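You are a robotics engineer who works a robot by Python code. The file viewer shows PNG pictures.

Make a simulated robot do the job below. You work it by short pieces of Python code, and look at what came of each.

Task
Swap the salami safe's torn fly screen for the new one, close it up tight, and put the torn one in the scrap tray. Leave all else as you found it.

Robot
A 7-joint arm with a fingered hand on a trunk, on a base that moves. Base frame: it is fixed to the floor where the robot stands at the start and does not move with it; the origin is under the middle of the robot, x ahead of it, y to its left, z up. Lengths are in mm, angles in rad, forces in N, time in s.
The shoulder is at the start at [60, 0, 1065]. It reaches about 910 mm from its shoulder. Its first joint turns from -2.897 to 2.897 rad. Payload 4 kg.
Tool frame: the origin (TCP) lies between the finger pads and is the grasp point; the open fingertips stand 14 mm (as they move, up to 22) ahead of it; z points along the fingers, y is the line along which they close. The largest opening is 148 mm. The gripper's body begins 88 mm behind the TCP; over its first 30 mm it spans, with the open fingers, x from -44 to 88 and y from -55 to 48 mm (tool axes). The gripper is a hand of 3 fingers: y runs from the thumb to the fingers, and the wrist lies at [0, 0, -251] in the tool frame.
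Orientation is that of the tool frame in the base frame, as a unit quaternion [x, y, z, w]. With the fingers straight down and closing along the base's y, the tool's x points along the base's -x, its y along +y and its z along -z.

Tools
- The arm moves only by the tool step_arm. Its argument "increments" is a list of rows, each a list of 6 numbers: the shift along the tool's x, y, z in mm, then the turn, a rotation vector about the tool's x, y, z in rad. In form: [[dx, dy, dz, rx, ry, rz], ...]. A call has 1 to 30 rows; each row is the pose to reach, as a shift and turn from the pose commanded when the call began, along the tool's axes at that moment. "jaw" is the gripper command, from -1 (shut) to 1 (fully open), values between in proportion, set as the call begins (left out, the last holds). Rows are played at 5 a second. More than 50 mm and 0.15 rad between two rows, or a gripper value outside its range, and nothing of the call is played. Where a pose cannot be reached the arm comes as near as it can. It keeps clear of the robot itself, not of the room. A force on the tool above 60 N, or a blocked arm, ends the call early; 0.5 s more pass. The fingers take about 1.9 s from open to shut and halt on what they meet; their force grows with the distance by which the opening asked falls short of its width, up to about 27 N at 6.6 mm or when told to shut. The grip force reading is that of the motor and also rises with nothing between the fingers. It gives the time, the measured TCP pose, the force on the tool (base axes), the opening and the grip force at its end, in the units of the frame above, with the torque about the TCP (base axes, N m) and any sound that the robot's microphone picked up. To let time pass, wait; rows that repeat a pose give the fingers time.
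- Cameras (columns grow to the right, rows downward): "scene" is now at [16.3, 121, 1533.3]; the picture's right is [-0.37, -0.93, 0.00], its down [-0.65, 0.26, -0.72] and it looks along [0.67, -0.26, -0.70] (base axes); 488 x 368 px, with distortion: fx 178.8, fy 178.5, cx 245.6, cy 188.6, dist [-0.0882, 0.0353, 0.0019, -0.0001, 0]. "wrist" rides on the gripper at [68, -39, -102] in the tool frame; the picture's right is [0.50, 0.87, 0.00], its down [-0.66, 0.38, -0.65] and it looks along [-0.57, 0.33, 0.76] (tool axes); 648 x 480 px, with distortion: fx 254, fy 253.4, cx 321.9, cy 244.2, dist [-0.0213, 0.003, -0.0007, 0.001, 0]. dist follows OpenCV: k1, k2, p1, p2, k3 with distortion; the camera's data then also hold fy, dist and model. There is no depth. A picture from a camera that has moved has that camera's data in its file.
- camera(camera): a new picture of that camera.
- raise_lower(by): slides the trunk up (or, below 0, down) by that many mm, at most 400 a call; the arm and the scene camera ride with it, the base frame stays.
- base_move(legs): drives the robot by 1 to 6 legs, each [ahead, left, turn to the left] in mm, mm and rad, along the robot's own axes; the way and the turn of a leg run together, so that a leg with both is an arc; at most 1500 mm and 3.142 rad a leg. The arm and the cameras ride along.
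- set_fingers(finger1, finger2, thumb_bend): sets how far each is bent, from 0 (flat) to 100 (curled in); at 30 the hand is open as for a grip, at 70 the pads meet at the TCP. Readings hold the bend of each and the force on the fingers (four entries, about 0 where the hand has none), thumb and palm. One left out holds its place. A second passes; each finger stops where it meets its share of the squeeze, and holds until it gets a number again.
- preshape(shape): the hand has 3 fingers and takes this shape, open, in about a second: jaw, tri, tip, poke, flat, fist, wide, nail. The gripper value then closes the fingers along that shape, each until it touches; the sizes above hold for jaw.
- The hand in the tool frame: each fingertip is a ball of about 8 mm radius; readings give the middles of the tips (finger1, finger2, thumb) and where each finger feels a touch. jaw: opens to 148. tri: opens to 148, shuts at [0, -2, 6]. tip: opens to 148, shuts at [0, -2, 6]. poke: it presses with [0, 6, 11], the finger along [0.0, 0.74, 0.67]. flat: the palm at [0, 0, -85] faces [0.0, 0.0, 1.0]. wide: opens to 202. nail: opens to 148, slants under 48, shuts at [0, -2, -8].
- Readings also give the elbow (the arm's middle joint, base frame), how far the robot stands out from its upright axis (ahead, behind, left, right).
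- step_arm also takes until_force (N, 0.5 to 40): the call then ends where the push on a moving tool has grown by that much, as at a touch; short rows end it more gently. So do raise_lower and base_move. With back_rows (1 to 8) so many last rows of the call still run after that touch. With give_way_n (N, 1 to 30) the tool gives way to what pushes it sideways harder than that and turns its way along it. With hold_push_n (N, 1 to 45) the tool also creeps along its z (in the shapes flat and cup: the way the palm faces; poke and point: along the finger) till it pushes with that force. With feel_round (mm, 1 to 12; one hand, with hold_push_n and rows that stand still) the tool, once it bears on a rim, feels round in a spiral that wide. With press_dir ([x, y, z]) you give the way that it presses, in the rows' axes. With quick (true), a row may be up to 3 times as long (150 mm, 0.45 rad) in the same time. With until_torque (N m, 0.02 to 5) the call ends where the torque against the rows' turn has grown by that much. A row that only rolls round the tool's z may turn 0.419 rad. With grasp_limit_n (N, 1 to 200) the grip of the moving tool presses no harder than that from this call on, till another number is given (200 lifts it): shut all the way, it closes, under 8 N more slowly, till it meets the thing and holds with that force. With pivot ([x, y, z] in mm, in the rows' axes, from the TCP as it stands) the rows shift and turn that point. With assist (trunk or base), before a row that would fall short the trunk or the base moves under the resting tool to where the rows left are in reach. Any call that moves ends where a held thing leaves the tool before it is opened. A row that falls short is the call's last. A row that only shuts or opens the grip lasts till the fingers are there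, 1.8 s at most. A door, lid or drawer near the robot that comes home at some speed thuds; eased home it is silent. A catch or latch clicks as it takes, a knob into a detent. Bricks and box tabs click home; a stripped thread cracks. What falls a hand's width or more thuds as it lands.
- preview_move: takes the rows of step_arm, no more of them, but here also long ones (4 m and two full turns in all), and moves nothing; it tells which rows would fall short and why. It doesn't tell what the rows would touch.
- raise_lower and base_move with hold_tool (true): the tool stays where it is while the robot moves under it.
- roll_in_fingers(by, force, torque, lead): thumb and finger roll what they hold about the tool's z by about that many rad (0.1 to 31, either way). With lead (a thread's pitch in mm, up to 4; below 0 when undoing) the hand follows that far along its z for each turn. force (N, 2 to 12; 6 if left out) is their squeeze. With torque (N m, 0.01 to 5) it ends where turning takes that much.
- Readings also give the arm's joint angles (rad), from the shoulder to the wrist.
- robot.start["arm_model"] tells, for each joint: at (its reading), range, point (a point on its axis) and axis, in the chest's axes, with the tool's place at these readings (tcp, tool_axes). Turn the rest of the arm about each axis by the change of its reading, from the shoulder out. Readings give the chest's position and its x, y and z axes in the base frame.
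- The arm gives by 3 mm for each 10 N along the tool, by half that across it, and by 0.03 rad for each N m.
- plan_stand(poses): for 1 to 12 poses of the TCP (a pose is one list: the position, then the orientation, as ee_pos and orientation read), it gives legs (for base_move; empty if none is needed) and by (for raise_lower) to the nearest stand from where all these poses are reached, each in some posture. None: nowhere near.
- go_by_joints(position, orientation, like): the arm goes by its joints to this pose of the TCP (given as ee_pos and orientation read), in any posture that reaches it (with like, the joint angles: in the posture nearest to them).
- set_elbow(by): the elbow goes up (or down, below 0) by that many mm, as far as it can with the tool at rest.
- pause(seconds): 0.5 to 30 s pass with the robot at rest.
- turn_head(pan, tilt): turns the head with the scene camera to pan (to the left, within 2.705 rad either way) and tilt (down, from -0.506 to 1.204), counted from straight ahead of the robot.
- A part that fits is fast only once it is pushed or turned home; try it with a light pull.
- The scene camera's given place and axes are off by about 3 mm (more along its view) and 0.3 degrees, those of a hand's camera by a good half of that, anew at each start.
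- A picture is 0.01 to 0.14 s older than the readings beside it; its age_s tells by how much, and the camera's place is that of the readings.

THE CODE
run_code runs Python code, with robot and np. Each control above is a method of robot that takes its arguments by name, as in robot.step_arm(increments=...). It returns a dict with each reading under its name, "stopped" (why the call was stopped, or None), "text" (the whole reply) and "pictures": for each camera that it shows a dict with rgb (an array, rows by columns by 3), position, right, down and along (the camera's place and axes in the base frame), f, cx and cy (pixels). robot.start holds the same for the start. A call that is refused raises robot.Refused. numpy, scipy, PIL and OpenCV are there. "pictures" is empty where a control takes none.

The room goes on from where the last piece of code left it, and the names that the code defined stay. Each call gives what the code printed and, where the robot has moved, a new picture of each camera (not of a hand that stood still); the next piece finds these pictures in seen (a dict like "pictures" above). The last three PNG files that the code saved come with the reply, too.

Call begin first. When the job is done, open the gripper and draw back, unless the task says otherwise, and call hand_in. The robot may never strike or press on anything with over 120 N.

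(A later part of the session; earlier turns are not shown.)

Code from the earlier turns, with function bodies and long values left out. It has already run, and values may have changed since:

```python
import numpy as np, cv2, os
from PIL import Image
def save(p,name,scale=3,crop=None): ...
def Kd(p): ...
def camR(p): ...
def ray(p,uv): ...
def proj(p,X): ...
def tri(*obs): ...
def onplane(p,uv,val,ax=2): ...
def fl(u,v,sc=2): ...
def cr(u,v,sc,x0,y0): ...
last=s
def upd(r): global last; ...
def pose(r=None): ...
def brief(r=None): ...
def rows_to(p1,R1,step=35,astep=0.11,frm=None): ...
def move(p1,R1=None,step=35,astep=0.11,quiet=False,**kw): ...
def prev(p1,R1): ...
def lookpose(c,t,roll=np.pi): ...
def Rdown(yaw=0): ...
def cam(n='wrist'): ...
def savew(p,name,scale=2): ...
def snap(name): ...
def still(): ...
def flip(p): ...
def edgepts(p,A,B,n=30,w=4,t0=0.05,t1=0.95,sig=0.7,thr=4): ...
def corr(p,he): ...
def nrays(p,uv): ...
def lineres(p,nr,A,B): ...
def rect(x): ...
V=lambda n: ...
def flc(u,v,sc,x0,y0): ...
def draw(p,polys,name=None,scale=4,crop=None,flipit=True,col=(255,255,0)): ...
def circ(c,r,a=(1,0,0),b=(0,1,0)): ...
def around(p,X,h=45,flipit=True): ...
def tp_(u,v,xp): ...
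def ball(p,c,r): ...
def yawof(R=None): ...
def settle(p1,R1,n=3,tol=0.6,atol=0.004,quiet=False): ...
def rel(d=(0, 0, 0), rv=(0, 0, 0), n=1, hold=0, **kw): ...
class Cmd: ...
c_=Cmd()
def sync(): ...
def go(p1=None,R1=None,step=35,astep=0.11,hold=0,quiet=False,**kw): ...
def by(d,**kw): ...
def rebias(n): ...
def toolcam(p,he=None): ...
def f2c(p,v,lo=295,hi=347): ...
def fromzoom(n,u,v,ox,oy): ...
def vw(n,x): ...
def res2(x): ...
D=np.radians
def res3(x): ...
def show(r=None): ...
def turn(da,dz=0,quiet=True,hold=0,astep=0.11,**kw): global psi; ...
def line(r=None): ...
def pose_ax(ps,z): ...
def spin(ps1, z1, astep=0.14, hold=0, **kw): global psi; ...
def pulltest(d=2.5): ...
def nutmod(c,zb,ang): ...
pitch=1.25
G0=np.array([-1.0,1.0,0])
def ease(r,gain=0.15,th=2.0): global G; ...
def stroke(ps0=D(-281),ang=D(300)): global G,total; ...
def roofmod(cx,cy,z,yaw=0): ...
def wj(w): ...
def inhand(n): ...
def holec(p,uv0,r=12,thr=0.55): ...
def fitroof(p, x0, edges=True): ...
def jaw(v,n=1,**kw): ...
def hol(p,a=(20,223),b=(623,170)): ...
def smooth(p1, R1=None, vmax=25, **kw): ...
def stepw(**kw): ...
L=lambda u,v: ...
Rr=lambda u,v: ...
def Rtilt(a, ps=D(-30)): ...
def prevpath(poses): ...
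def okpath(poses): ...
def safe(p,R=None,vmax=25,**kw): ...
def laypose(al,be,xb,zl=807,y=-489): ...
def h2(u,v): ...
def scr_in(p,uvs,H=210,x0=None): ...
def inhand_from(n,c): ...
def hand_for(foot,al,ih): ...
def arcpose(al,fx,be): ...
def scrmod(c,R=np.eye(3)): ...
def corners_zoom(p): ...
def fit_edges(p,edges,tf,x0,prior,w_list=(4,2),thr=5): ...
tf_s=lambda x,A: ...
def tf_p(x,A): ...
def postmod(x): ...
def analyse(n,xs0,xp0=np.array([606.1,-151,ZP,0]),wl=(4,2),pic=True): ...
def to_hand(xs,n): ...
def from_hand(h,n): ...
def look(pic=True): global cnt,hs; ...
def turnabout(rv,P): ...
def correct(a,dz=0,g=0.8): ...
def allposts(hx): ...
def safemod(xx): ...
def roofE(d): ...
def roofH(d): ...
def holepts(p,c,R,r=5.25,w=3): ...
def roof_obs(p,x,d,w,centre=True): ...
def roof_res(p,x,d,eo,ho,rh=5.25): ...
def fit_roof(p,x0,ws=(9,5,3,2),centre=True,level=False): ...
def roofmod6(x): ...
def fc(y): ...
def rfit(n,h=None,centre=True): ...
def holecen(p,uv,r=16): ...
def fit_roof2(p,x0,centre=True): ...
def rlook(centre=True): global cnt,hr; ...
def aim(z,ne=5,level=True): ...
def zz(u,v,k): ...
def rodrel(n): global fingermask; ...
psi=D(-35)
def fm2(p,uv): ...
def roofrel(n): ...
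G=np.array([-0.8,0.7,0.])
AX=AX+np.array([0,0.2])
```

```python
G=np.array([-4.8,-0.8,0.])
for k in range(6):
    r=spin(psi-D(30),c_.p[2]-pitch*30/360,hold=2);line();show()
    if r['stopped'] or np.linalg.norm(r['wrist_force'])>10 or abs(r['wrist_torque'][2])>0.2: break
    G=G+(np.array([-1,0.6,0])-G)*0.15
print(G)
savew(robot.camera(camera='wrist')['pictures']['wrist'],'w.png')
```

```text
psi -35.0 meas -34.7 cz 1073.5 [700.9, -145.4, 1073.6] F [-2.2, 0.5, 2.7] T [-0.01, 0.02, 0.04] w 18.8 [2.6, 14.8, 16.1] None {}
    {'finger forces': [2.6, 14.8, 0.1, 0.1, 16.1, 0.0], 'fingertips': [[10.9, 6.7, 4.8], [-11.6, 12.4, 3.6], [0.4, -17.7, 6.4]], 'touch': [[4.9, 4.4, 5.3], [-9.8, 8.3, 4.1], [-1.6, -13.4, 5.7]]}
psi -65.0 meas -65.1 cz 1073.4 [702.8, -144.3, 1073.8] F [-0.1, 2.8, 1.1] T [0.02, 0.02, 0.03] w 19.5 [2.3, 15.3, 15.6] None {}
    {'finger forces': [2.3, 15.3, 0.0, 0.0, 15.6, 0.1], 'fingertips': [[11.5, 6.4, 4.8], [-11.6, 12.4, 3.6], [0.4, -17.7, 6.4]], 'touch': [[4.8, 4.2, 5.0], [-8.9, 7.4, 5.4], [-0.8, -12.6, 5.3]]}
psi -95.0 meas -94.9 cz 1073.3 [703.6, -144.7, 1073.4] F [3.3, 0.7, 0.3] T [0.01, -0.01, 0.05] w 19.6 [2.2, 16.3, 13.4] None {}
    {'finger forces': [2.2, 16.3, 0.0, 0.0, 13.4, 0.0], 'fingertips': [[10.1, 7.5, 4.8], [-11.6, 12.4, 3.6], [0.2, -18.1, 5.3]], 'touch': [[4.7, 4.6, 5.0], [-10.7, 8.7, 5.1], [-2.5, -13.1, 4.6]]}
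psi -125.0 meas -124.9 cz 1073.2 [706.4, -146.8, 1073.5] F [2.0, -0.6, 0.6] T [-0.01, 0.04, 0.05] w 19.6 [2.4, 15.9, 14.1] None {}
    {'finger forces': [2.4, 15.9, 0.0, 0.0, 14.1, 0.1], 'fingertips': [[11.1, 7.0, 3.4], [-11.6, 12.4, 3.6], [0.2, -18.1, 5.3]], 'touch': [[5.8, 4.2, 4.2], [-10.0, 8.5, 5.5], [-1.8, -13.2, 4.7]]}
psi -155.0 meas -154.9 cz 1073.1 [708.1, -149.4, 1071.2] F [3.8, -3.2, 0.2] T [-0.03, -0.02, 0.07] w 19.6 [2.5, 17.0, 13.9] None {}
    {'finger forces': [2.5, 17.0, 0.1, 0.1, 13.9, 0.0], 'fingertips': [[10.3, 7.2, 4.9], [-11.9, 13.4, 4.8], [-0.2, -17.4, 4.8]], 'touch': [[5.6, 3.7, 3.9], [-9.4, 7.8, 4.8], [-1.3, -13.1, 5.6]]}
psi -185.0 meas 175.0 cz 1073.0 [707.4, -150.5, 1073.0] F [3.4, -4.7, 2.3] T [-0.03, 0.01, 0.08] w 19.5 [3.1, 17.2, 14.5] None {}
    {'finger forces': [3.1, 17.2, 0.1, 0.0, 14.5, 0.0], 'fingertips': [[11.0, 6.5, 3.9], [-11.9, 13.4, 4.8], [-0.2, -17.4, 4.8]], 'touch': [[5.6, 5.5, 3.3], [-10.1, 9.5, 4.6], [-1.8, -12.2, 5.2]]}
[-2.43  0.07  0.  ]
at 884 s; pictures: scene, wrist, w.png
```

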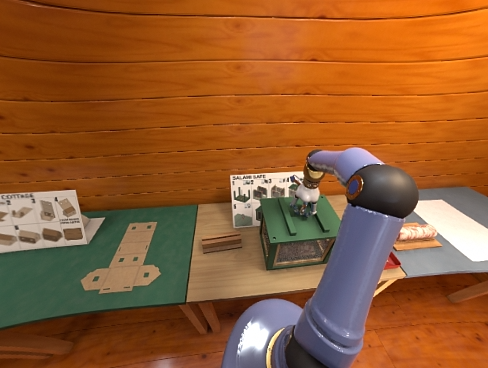

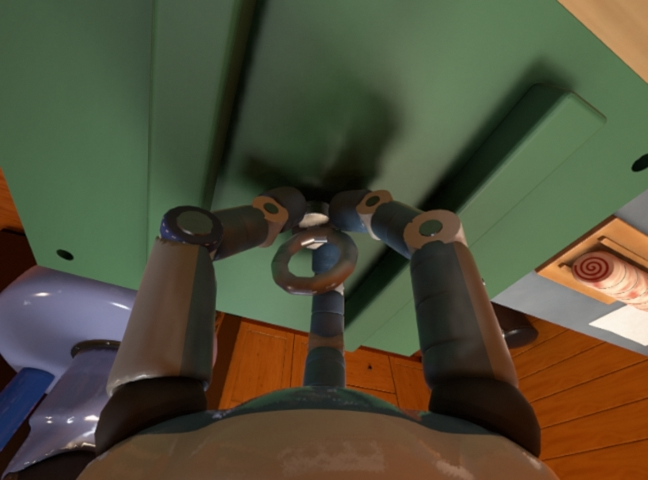

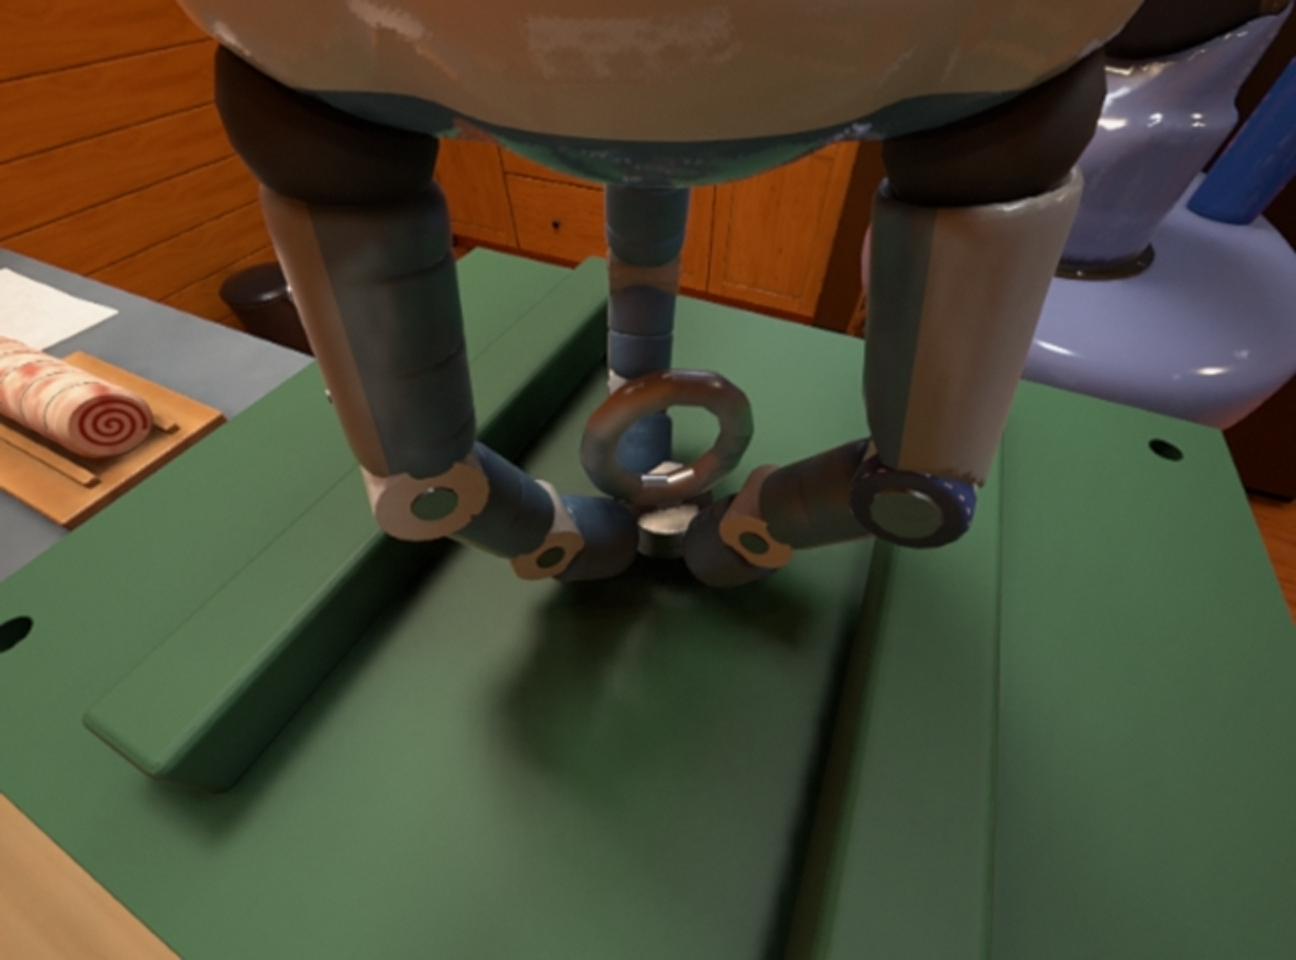

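```python
G=np.array([-3.3,-0.2,0.])
for k in range(3):
    r=spin(psi-D(30),c_.p[2]-pitch*30/360,hold=2);line()
    if r['stopped'] or np.linalg.norm(r['wrist_force'])>10 or abs(r['wrist_torque'][2])>0.2: break
show();print(last['joint angles'])
df=pulltest(2.0);line();show()
savew(robot.camera(camera='wrist')['pictures']['wrist'],'w.png')
```

```text
psi -215.0 meas 144.8 cz 1072.9 [705.3, -152.9, 1072.1] F [0.3, -4.2, 0.0] T [-0.01, 0.01, 0.08] w 19.5 [2.6, 16.9, 14.2] None {}
psi -245.0 meas 115.0 cz 1072.8 [704.2, -153.6, 1072.5] F [-3.4, -4.2, 1.3] T [-0.03, -0.01, 0.03] w 19.5 [2.8, 16.9, 14.1] None {}
psi -275.0 meas 85.2 cz 1072.7 [700.5, -154.2, 1073.6] F [-3.7, -3.8, -0.4] T [-0.02, 0.0, 0.05] w 19.5 [3.0, 16.5, 15.1] None {}
    {'finger forces': [3.0, 16.5, 0.0, 0.1, 15.1, 0.0], 'fingertips': [[11.0, 6.5, 3.9], [-11.9, 13.4, 4.8], [-0.2, -17.4, 4.8]], 'touch': [[4.9, 4.5, 3.8], [-10.1, 9.1, 4.8], [-2.0, -12.5, 4.6]]}
[0.403, 0.429, 0.099, 1.644, -0.047, 1.072, 2.936]
pull 1.2 -3.4
psi -275.0 meas 85.2 cz 1074.7 [700.5, -154.1, 1074.1] F [-2.4, -3.8, -3.4] T [-0.03, 0.02, 0.08] w 19.5 [2.7, 15.8, 15.1] None {}
    {'finger forces': [2.7, 15.8, 0.0, 0.0, 15.1, 0.0], 'fingertips': [[11.0, 6.5, 3.9], [-11.9, 13.4, 4.8], [-0.2, -17.4, 4.8]], 'touch': [[5.1, 5.0, 4.6], [-9.5, 8.4, 4.3], [-1.9, -12.0, 5.0]]}
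at 890 s; pictures: scene, wrist, w.png
```

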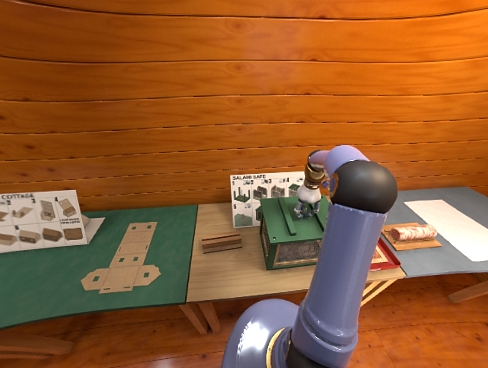

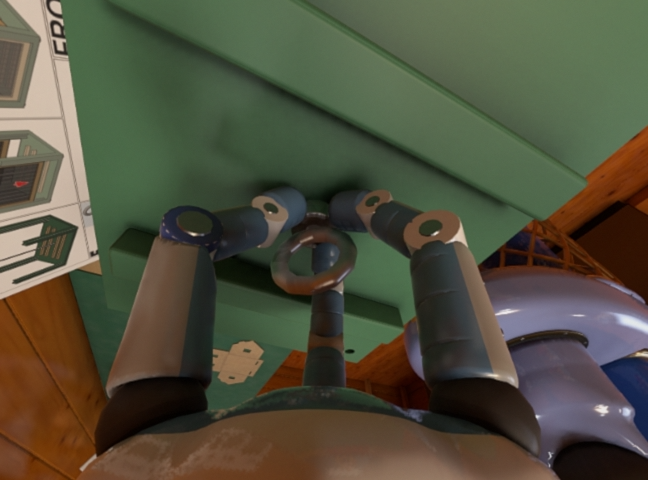

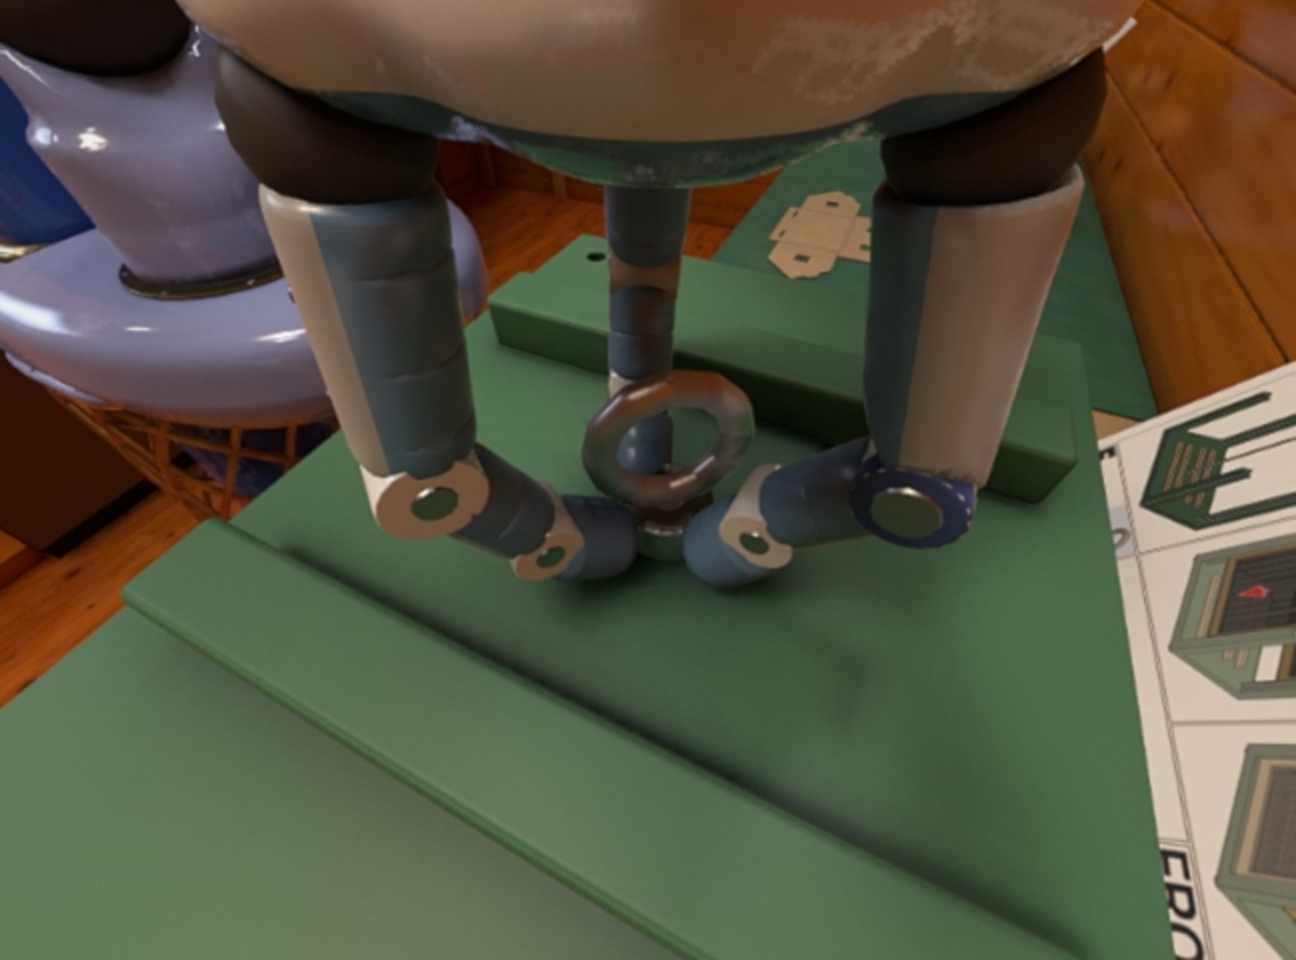

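```python
by([0,0,-2.0],quiet=True);line()
jaw(-0.35,3);G=G0.copy();spin(psi,c_.p[2],hold=2);line()
p=robot.camera(camera='wrist')['pictures']['wrist']
savew(p,'w.png')
```

```text
psi -275.0 meas 85.2 cz 1072.7 [700.5, -154.1, 1073.7] F [-2.5, -3.6, 0.0] T [-0.01, 0.02, 0.05] w 19.5 [2.8, 16.1, 15.5] None {}
psi -275.0 meas 85.2 cz 1072.7 [705.0, -149.9, 1073.2] F [-0.3, -0.4, 0.1] T [0.03, 0.0, 0.0] w 47.8 [0.0, 0.0, 0.0] None {}
at 895 s; pictures: scene, wrist, w.png
```

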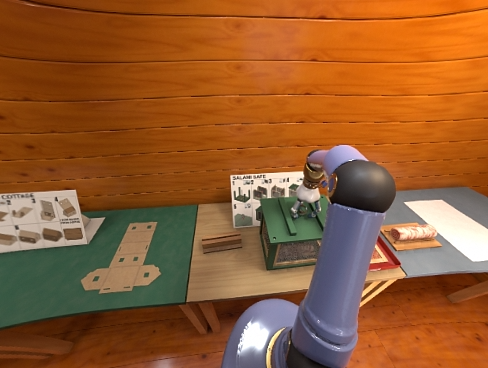

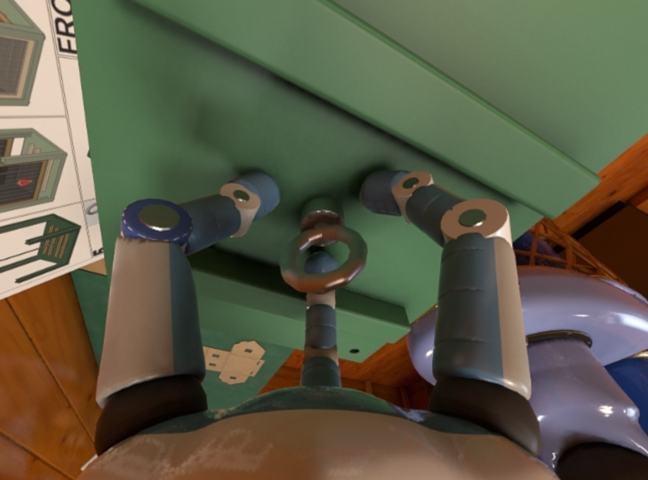

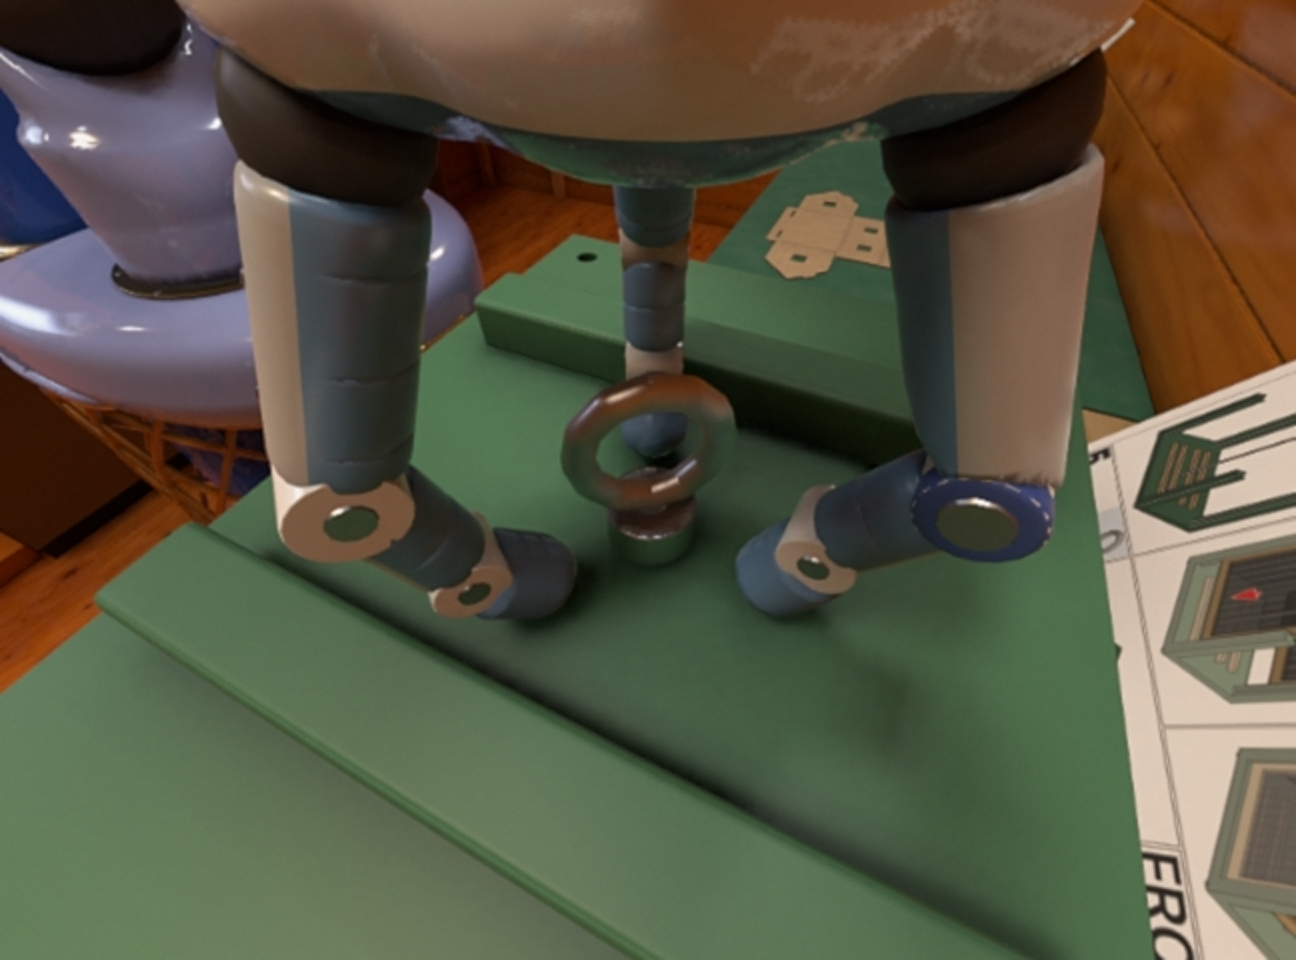

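```python
ims=[draw(p,nutmod((702.9,-149.3),1059,D(a)),None,4,(260,170,400,300)) for a in (25,35,45)]
Image.fromarray(np.hstack(ims)).save('a.png')
spin(D(-95),c_.p[2],hold=2);line()
p2=robot.camera(camera='wrist')['pictures']['wrist']
spin(D(-35),c_.p[2],hold=2);line()
p3=robot.camera(camera='wrist')['pictures']['wrist']
Image.fromarray(np.vstack([np.hstack([draw(q,nutmod((702.9,-149.3),1059,D(a)),None,4,(260,170,400,300)) for a in (25,35,45)]) for q in (p2,p3)])).save('b.png')
```

```text
psi -95.0 meas -94.8 cz 1072.7 [703.4, -148.9, 1071.4] F [0.9, 0.0, -0.3] T [0.01, -0.01, -0.05] w 48.2 [0.0, 0.1, 0.0] None {}
psi -35.0 meas -34.8 cz 1072.7 [701.7, -149.1, 1072.0] F [0.1, 0.0, 0.3] T [0.02, 0.02, 0.01] w 48.2 [0.0, 0.0, 0.0] None {}
at 902 s; pictures: scene, wrist, a.png, b.png
```

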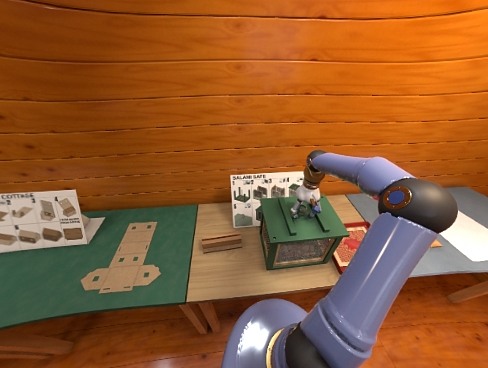

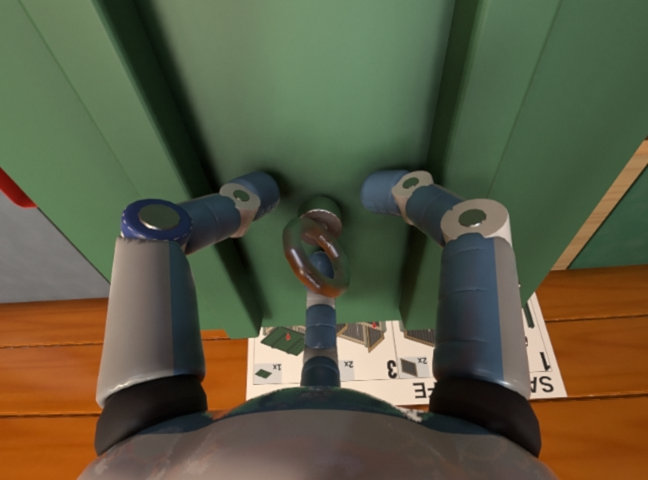

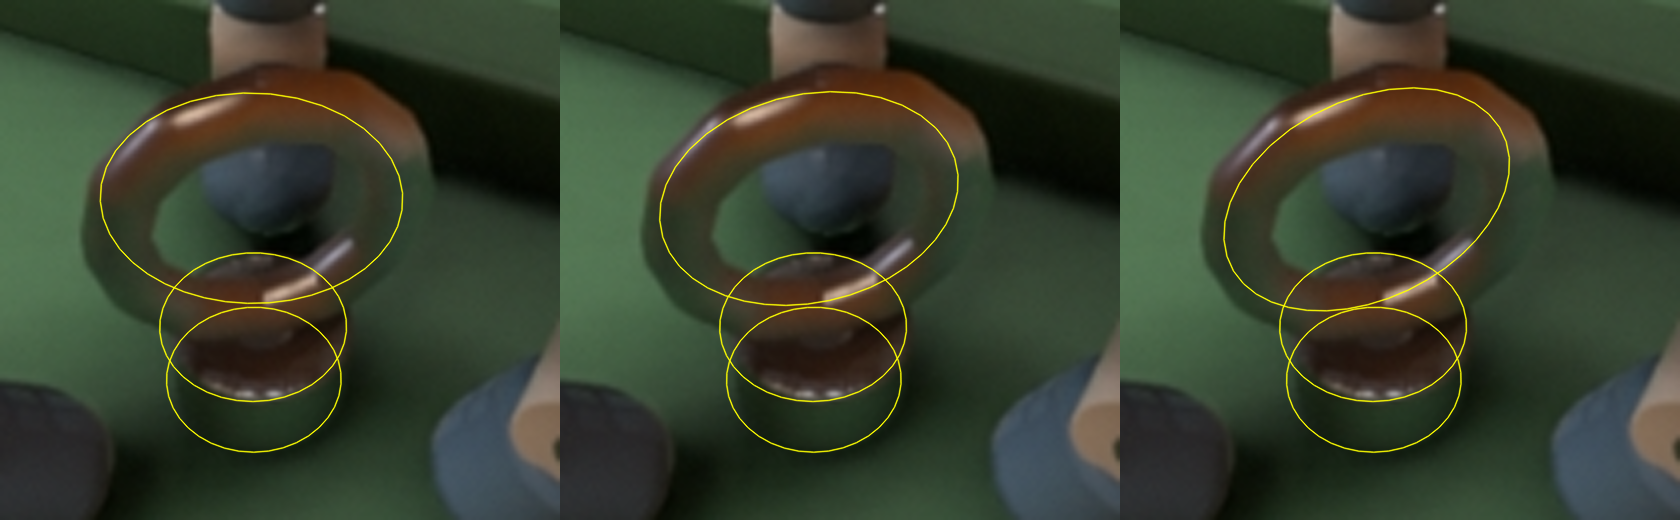

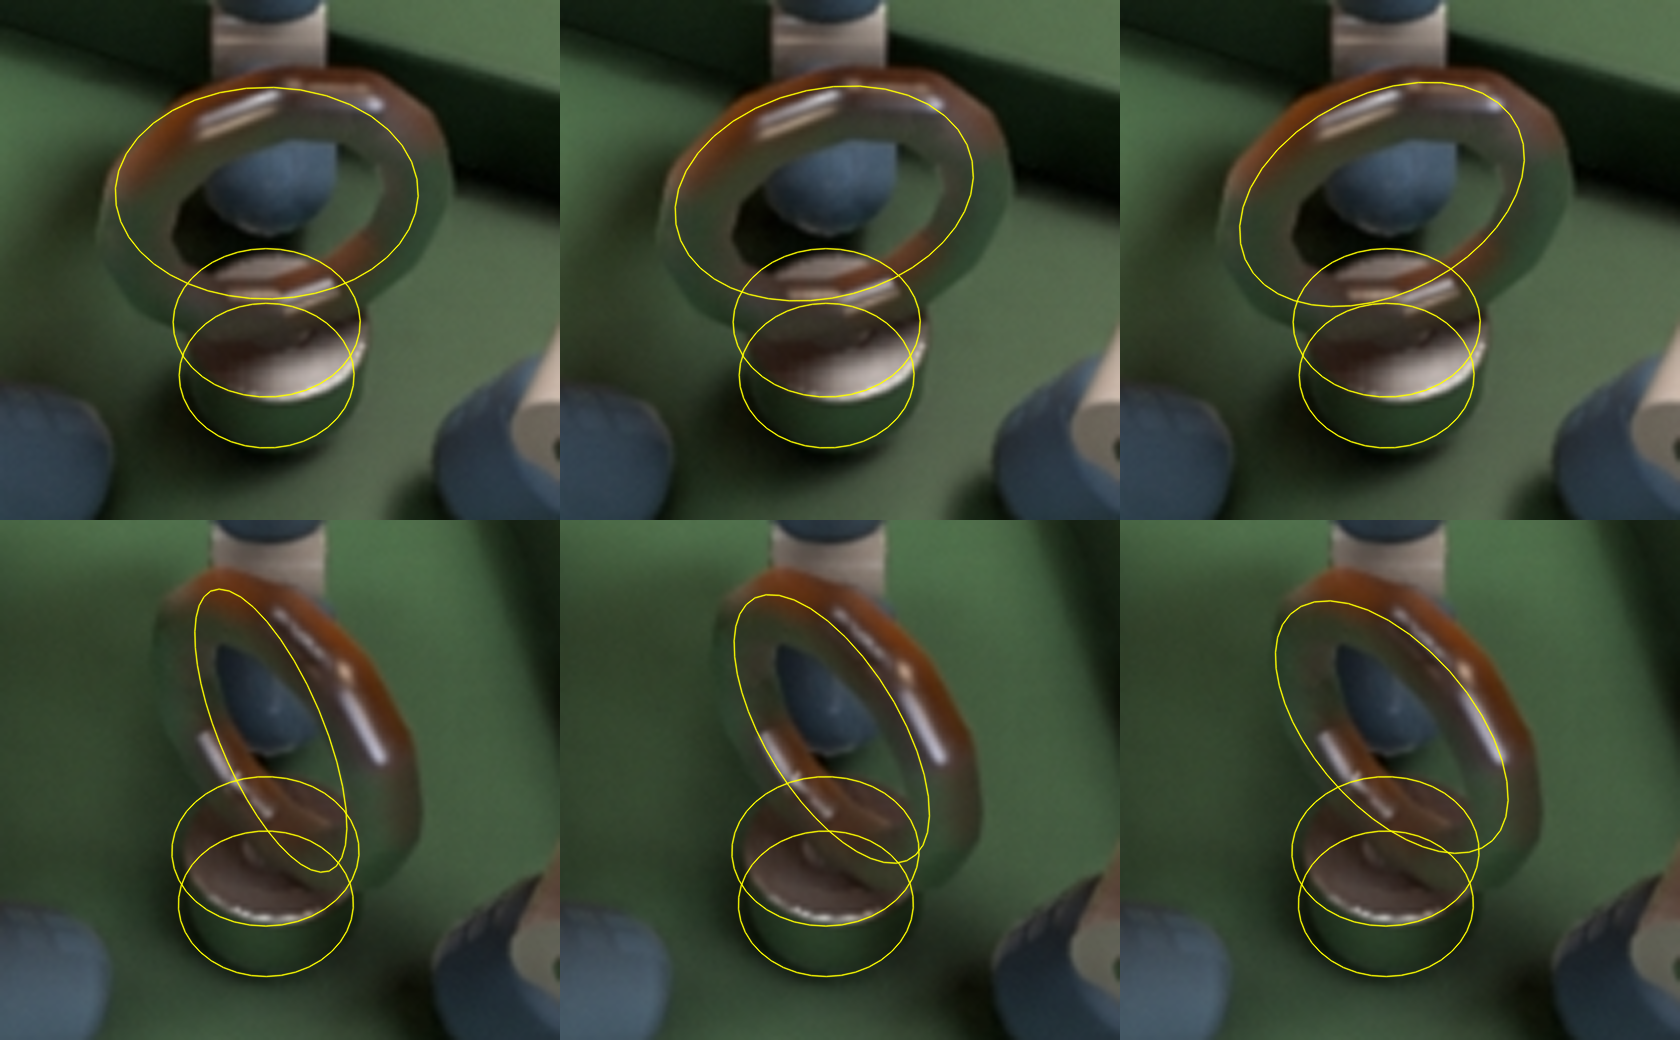

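```python
done_cw=D(287)   # turned on so far
zb0=1060.0
def tstroke(ps0=D(38),ang=D(300),n=10,tmax=0.16,lim=16):
    global done_cw,G
    zg=max(zb0-done_cw/2/np.pi*pitch+12.6,1070.9)
    jaw(-0.35,2);G=G0.copy();spin(ps0,max(c_.p[2],zg));spin(ps0,zg,hold=1);line()
    jaw(-1,3,grasp_limit_n=lim);line();show()
    for k in range(n):
        r=spin(psi-ang/n,max(c_.p[2]-pitch*ang/n/2/np.pi,1070.2),hold=1);done_cw+=ang/n
        line()
        if r['stopped'] or np.linalg.norm(r['wrist_force'])>9 or abs(r['wrist_torque'][2])>tmax: print('STOP');break
    show();print('done',np.degrees(done_cw),G)
tstroke()
```

```text
psi 38.0 meas 37.8 cz 1071.6 [702.7, -150.5, 1070.9] F [0.0, 0.6, -0.4] T [-0.02, 0.01, -0.01] w 48.2 [0.0, 0.0, 0.1] None {}
psi 38.0 meas 37.8 cz 1071.6 [703.2, -150.6, 1070.5] F [1.4, -0.5, -0.3] T [0.02, -0.02, 0.0] w 17.7 [9.6, 10.7, 11.2] None {}
    {'finger forces': [9.6, 10.7, 0.0, 0.0, 11.2, 0.1], 'fingertips': [[15.4, 9.2, 5.7], [-13.3, 8.8, 6.1], [-0.3, -15.2, 6.2]], 'touch': [[9.5, 7.1, 4.8], [-9.4, 6.1, 6.8], [0.4, -10.9, 4.5]]}
psi 8.0 meas 8.3 cz 1071.5 [702.7, -150.7, 1071.0] F [-0.6, -0.2, -0.7] T [-0.02, -0.04, 0.04] w 18.1 [9.8, 12.7, 11.1] None {}
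psi -22.0 meas -21.8 cz 1071.4 [700.4, -150.1, 1071.2] F [-2.5, -2.0, 0.4] T [-0.03, -0.03, 0.06] w 17.9 [12.3, 15.5, 15.5] None {}
psi -52.0 meas -52.0 cz 1071.3 [702.0, -148.5, 1070.1] F [-1.4, -2.3, 0.1] T [-0.06, 0.0, 0.01] w 17.9 [11.2, 17.1, 15.1] None {}
psi -82.0 meas -82.1 cz 1071.2 [700.8, -147.9, 1070.8] F [-0.8, -2.2, 0.6] T [-0.11, 0.0, 0.02] w 18.4 [10.8, 17.6, 13.8] None {}
psi -112.0 meas -111.9 cz 1071.1 [702.3, -148.5, 1070.4] F [-2.9, -2.6, -0.2] T [-0.08, 0.05, 0.05] w 17.8 [10.8, 17.5, 13.5] None {}
psi -142.0 meas -141.7 cz 1071.0 [702.5, -148.7, 1070.6] F [-1.5, 0.0, 0.7] T [-0.05, -0.01, 0.02] w 17.9 [7.5, 12.6, 9.4] None {}
psi -172.0 meas -171.9 cz 1070.9 [703.1, -147.4, 1069.4] F [-1.0, 0.4, 0.5] T [0.04, 0.05, 0.03] w 18.2 [11.0, 17.6, 13.0] None {}
psi -202.0 meas 158.2 cz 1070.8 [703.8, -148.4, 1069.6] F [-1.7, 0.8, -0.2] T [-0.03, 0.04, -0.01] w 17.3 [7.8, 13.4, 9.0] None {}
psi -232.0 meas 128.0 cz 1070.7 [705.3, -149.7, 1069.1] F [-0.4, -0.3, -0.5] T [-0.02, 0.0, 0.03] w 17.9 [9.4, 14.7, 9.9] None {}
psi -262.0 meas 97.9 cz 1070.6 [704.8, -149.1, 1070.3] F [-1.3, 0.5, -0.4] T [0.02, -0.04, 0.04] w 17.8 [8.6, 13.6, 8.9] None {}
    {'finger forces': [8.6, 13.6, 0.0, 0.0, 8.9, 0.1], 'fingertips': [[15.5, 10.0, 4.5], [-15.2, 9.3, 6.1], [0.1, -15.3, 5.7]], 'touch': [[8.7, 8.5, 4.7], [-10.8, 6.4, 5.3], [-1.1, -10.2, 5.8]]}
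done 586.9999999999999 [-1.  1.  0.]
at 922 s; pictures: scene, wrist
```

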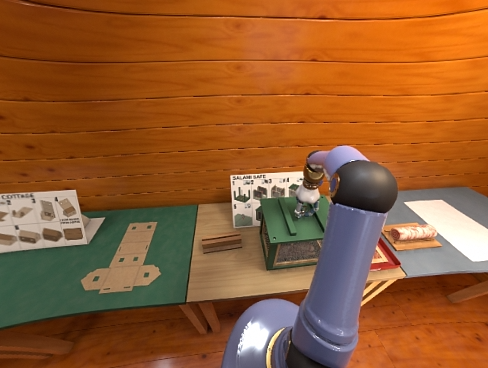

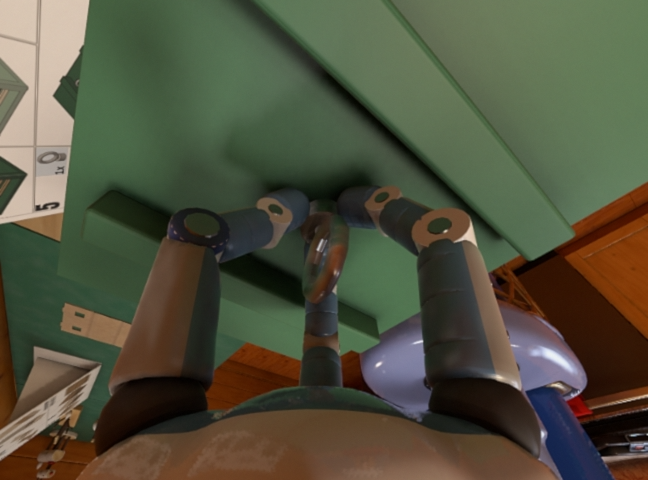

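```python
def ringpic(angs,zb,name='a.png'):
    q=robot.camera(camera='wrist')['pictures']['wrist']
    Image.fromarray(np.hstack([draw(q,nutmod((702.9,-149.3),zb,D(a)),None,4,(260,170,400,300)) for a in angs])).save(name)
ringpic((98,108,118),1058)
tstroke(D(48))
ringpic((108,118,128),1057,'b.png')
```

```text
psi 48.0 meas 48.1 cz 1070.9 [702.3, -151.4, 1071.5] F [-0.4, -0.5, -0.3] T [0.0, -0.01, 0.04] w 47.5 [0.1, 0.1, 0.0] None {}
psi 48.0 meas 48.1 cz 1070.9 [702.9, -149.8, 1070.4] F [-1.1, 1.5, -0.3] T [0.01, 0.01, 0.07] w 18.4 [9.2, 11.2, 9.5] None {}
    {'finger forces': [9.2, 11.2, 0.0, 0.0, 9.5, 0.0], 'fingertips': [[14.7, 7.9, 5.0], [-15.0, 8.3, 5.8], [0.7, -14.8, 4.4]], 'touch': [[10.4, 6.6, 6.5], [-11.0, 6.3, 6.1], [-1.4, -10.0, 5.6]]}
psi 18.0 meas 18.2 cz 1070.8 [702.7, -150.5, 1069.1] F [-0.3, -1.7, -0.1] T [0.01, -0.03, 0.04] w 18.5 [11.1, 13.2, 11.9] None {}
psi -12.0 meas -11.8 cz 1070.7 [702.3, -150.3, 1068.9] F [-1.5, -2.3, 0.1] T [-0.02, -0.04, 0.04] w 18.5 [13.0, 14.8, 14.4] None {}
psi -42.0 meas -41.9 cz 1070.6 [702.2, -149.5, 1070.3] F [-4.3, -1.4, 0.0] T [-0.04, 0.01, 0.05] w 18.4 [13.5, 16.1, 15.8] None {}
psi -72.0 meas -72.0 cz 1070.5 [702.3, -149.0, 1070.1] F [-3.9, -1.3, 0.3] T [-0.03, -0.01, 0.05] w 19.2 [13.4, 16.6, 15.2] None {}
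psi -102.0 meas -101.9 cz 1070.4 [701.6, -149.1, 1070.6] F [-2.6, 0.4, -0.6] T [-0.02, -0.01, 0.01] w 18.2 [9.5, 12.9, 10.7] None {}
psi -132.0 meas -131.9 cz 1070.3 [702.5, -147.4, 1069.7] F [-3.8, -2.3, -0.5] T [-0.05, 0.07, 0.06] w 18.3 [11.4, 17.8, 13.5] None {}
psi -162.0 meas -162.1 cz 1070.2 [703.3, -147.4, 1069.8] F [-2.7, -0.4, 0.1] T [0.01, 0.03, 0.05] w 19.0 [11.9, 17.6, 12.9] None {}
psi -192.0 meas 168.2 cz 1070.2 [704.0, -148.4, 1069.2] F [-1.4, -0.1, 0.2] T [-0.02, 0.02, 0.06] w 19.2 [8.3, 13.1, 8.0] None {}
psi -222.0 meas 138.2 cz 1070.2 [705.1, -149.3, 1068.5] F [-1.4, -0.8, 0.2] T [0.01, 0.04, 0.03] w 19.1 [12.3, 17.8, 12.0] None {}
psi -252.0 meas 108.3 cz 1070.2 [704.1, -149.8, 1070.4] F [-1.4, 0.3, -0.8] T [-0.02, 0.06, 0.06] w 19.0 [9.1, 13.7, 8.4] None {}
    {'finger forces': [9.1, 13.7, 0.1, 0.0, 8.4, 0.0], 'fingertips': [[15.5, 9.0, 5.4], [-14.4, 8.6, 5.7], [0.0, -15.2, 4.6]], 'touch': [[8.3, 7.7, 5.3], [-11.2, 6.4, 5.3], [-0.8, -9.8, 4.9]]}
done 886.9999999999995 [-1.  1.  0.]
at 949 s; pictures: scene, wrist, a.png, b.png
```

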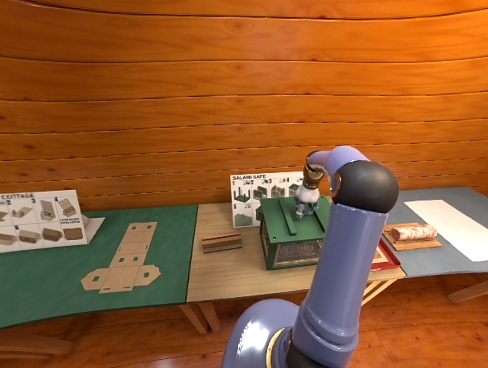

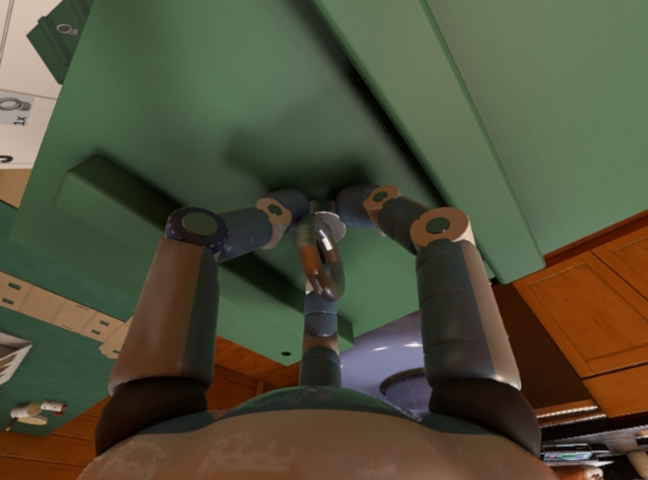

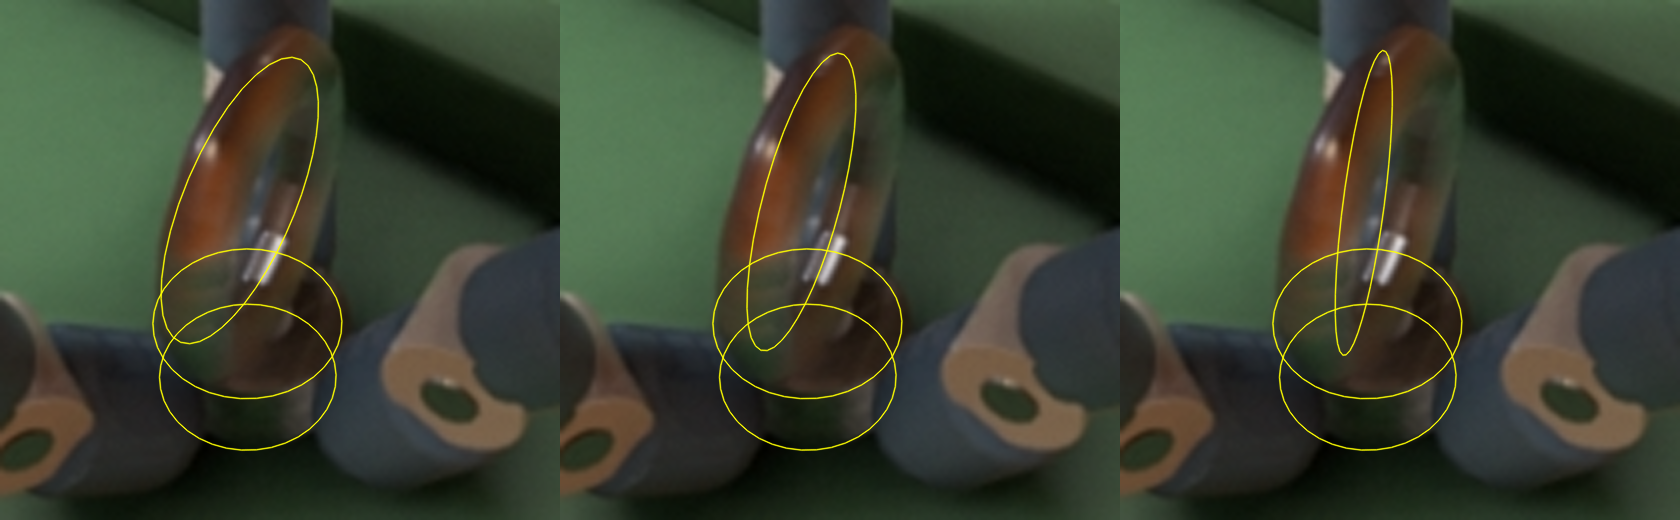

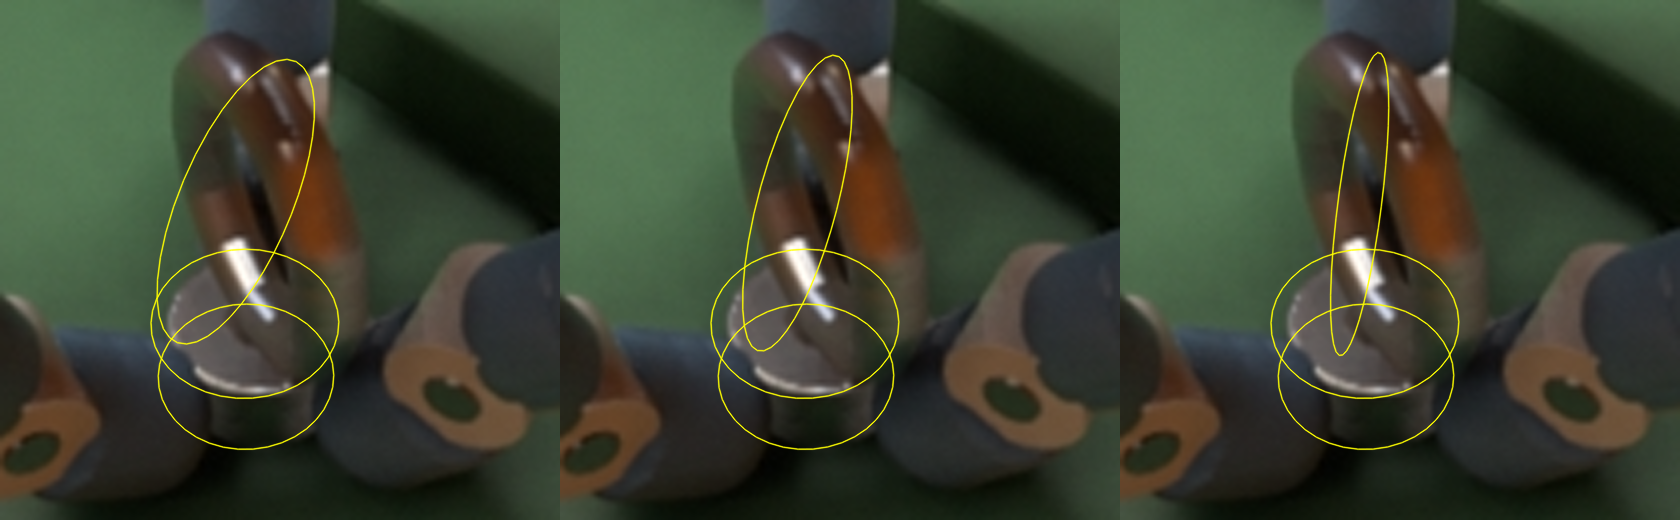

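```python
AX=AX+np.array([-0.5,-0.2])
tstroke(D(45))
ringpic((35,45,55),1056,'b.png')
```

```text
psi 45.0 meas 44.8 cz 1070.9 [702.8, -150.4, 1071.9] F [0.7, 0.2, 0.3] T [-0.01, 0.02, -0.02] w 48.9 [0.0, 0.0, 0.1] None {}
psi 45.0 meas 44.8 cz 1070.9 [703.1, -150.7, 1070.8] F [-0.8, 0.4, -0.2] T [0.01, 0.01, 0.0] w 20.8 [10.5, 9.6, 9.3] None {}
    {'finger forces': [10.5, 9.6, 0.0, 0.0, 9.3, 0.0], 'fingertips': [[14.5, 7.8, 6.3], [-16.1, 9.2, 5.4], [-0.1, -16.2, 5.0]], 'touch': [[9.5, 4.7, 6.4], [-11.6, 7.2, 5.4], [1.2, -10.8, 5.0]]}
psi 15.0 meas 15.1 cz 1070.8 [701.6, -150.0, 1070.5] F [0.7, -2.2, 0.4] T [-0.02, 0.0, 0.05] w 20.7 [10.2, 7.8, 11.0] None {}
psi -15.0 meas -14.8 cz 1070.7 [701.4, -149.9, 1070.2] F [-1.0, 0.1, 0.2] T [0.0, 0.04, 0.01] w 20.5 [10.7, 8.2, 9.3] None {}
psi -45.0 meas -44.9 cz 1070.6 [702.7, -150.3, 1070.2] F [-0.1, 0.5, 0.7] T [0.03, -0.02, 0.05] w 20.0 [11.3, 8.2, 9.8] None {}
psi -75.0 meas -74.9 cz 1070.5 [702.6, -148.1, 1070.2] F [-0.4, -2.7, 0.1] T [0.01, -0.01, 0.06] w 20.2 [13.4, 11.7, 13.7] None {}
psi -105.0 meas -105.0 cz 1070.4 [703.0, -148.0, 1069.8] F [-0.7, -2.7, 1.6] T [0.02, -0.02, 0.04] w 20.8 [12.8, 11.0, 12.2] None {}
psi -135.0 meas -134.8 cz 1070.3 [703.1, -147.7, 1069.7] F [0.4, -0.7, 0.6] T [-0.01, -0.03, 0.05] w 20.5 [15.0, 11.4, 12.3] None {}
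psi -165.0 meas -164.8 cz 1070.2 [703.2, -147.0, 1069.6] F [-0.8, -0.3, 1.4] T [-0.04, -0.04, 0.05] w 21.0 [12.0, 9.4, 9.8] None {}
psi -195.0 meas 165.2 cz 1070.2 [703.6, -147.7, 1070.1] F [-0.2, 1.2, 1.4] T [0.02, 0.05, 0.05] w 20.2 [10.9, 9.1, 9.7] None {}
psi -225.0 meas 135.0 cz 1070.2 [704.0, -148.2, 1070.0] F [0.3, 0.0, 0.1] T [0.02, -0.02, 0.1] w 21.0 [11.4, 8.9, 9.2] None {}
psi -255.0 meas 105.0 cz 1070.2 [704.3, -149.1, 1069.6] F [1.1, -0.7, 0.5] T [0.0, -0.03, 0.01] w 20.1 [13.0, 10.0, 11.0] None {}
    {'finger forces': [13.0, 10.0, 0.0, 0.1, 11.0, 0.0], 'fingertips': [[14.1, 7.7, 5.3], [-15.5, 9.0, 4.9], [0.6, -16.7, 4.5]], 'touch': [[10.5, 4.7, 6.4], [-9.8, 6.3, 4.7], [0.8, -10.2, 4.1]]}
done 1186.9999999999993 [-1.  1.  0.]
at 974 s; pictures: scene, wrist, b.png
```

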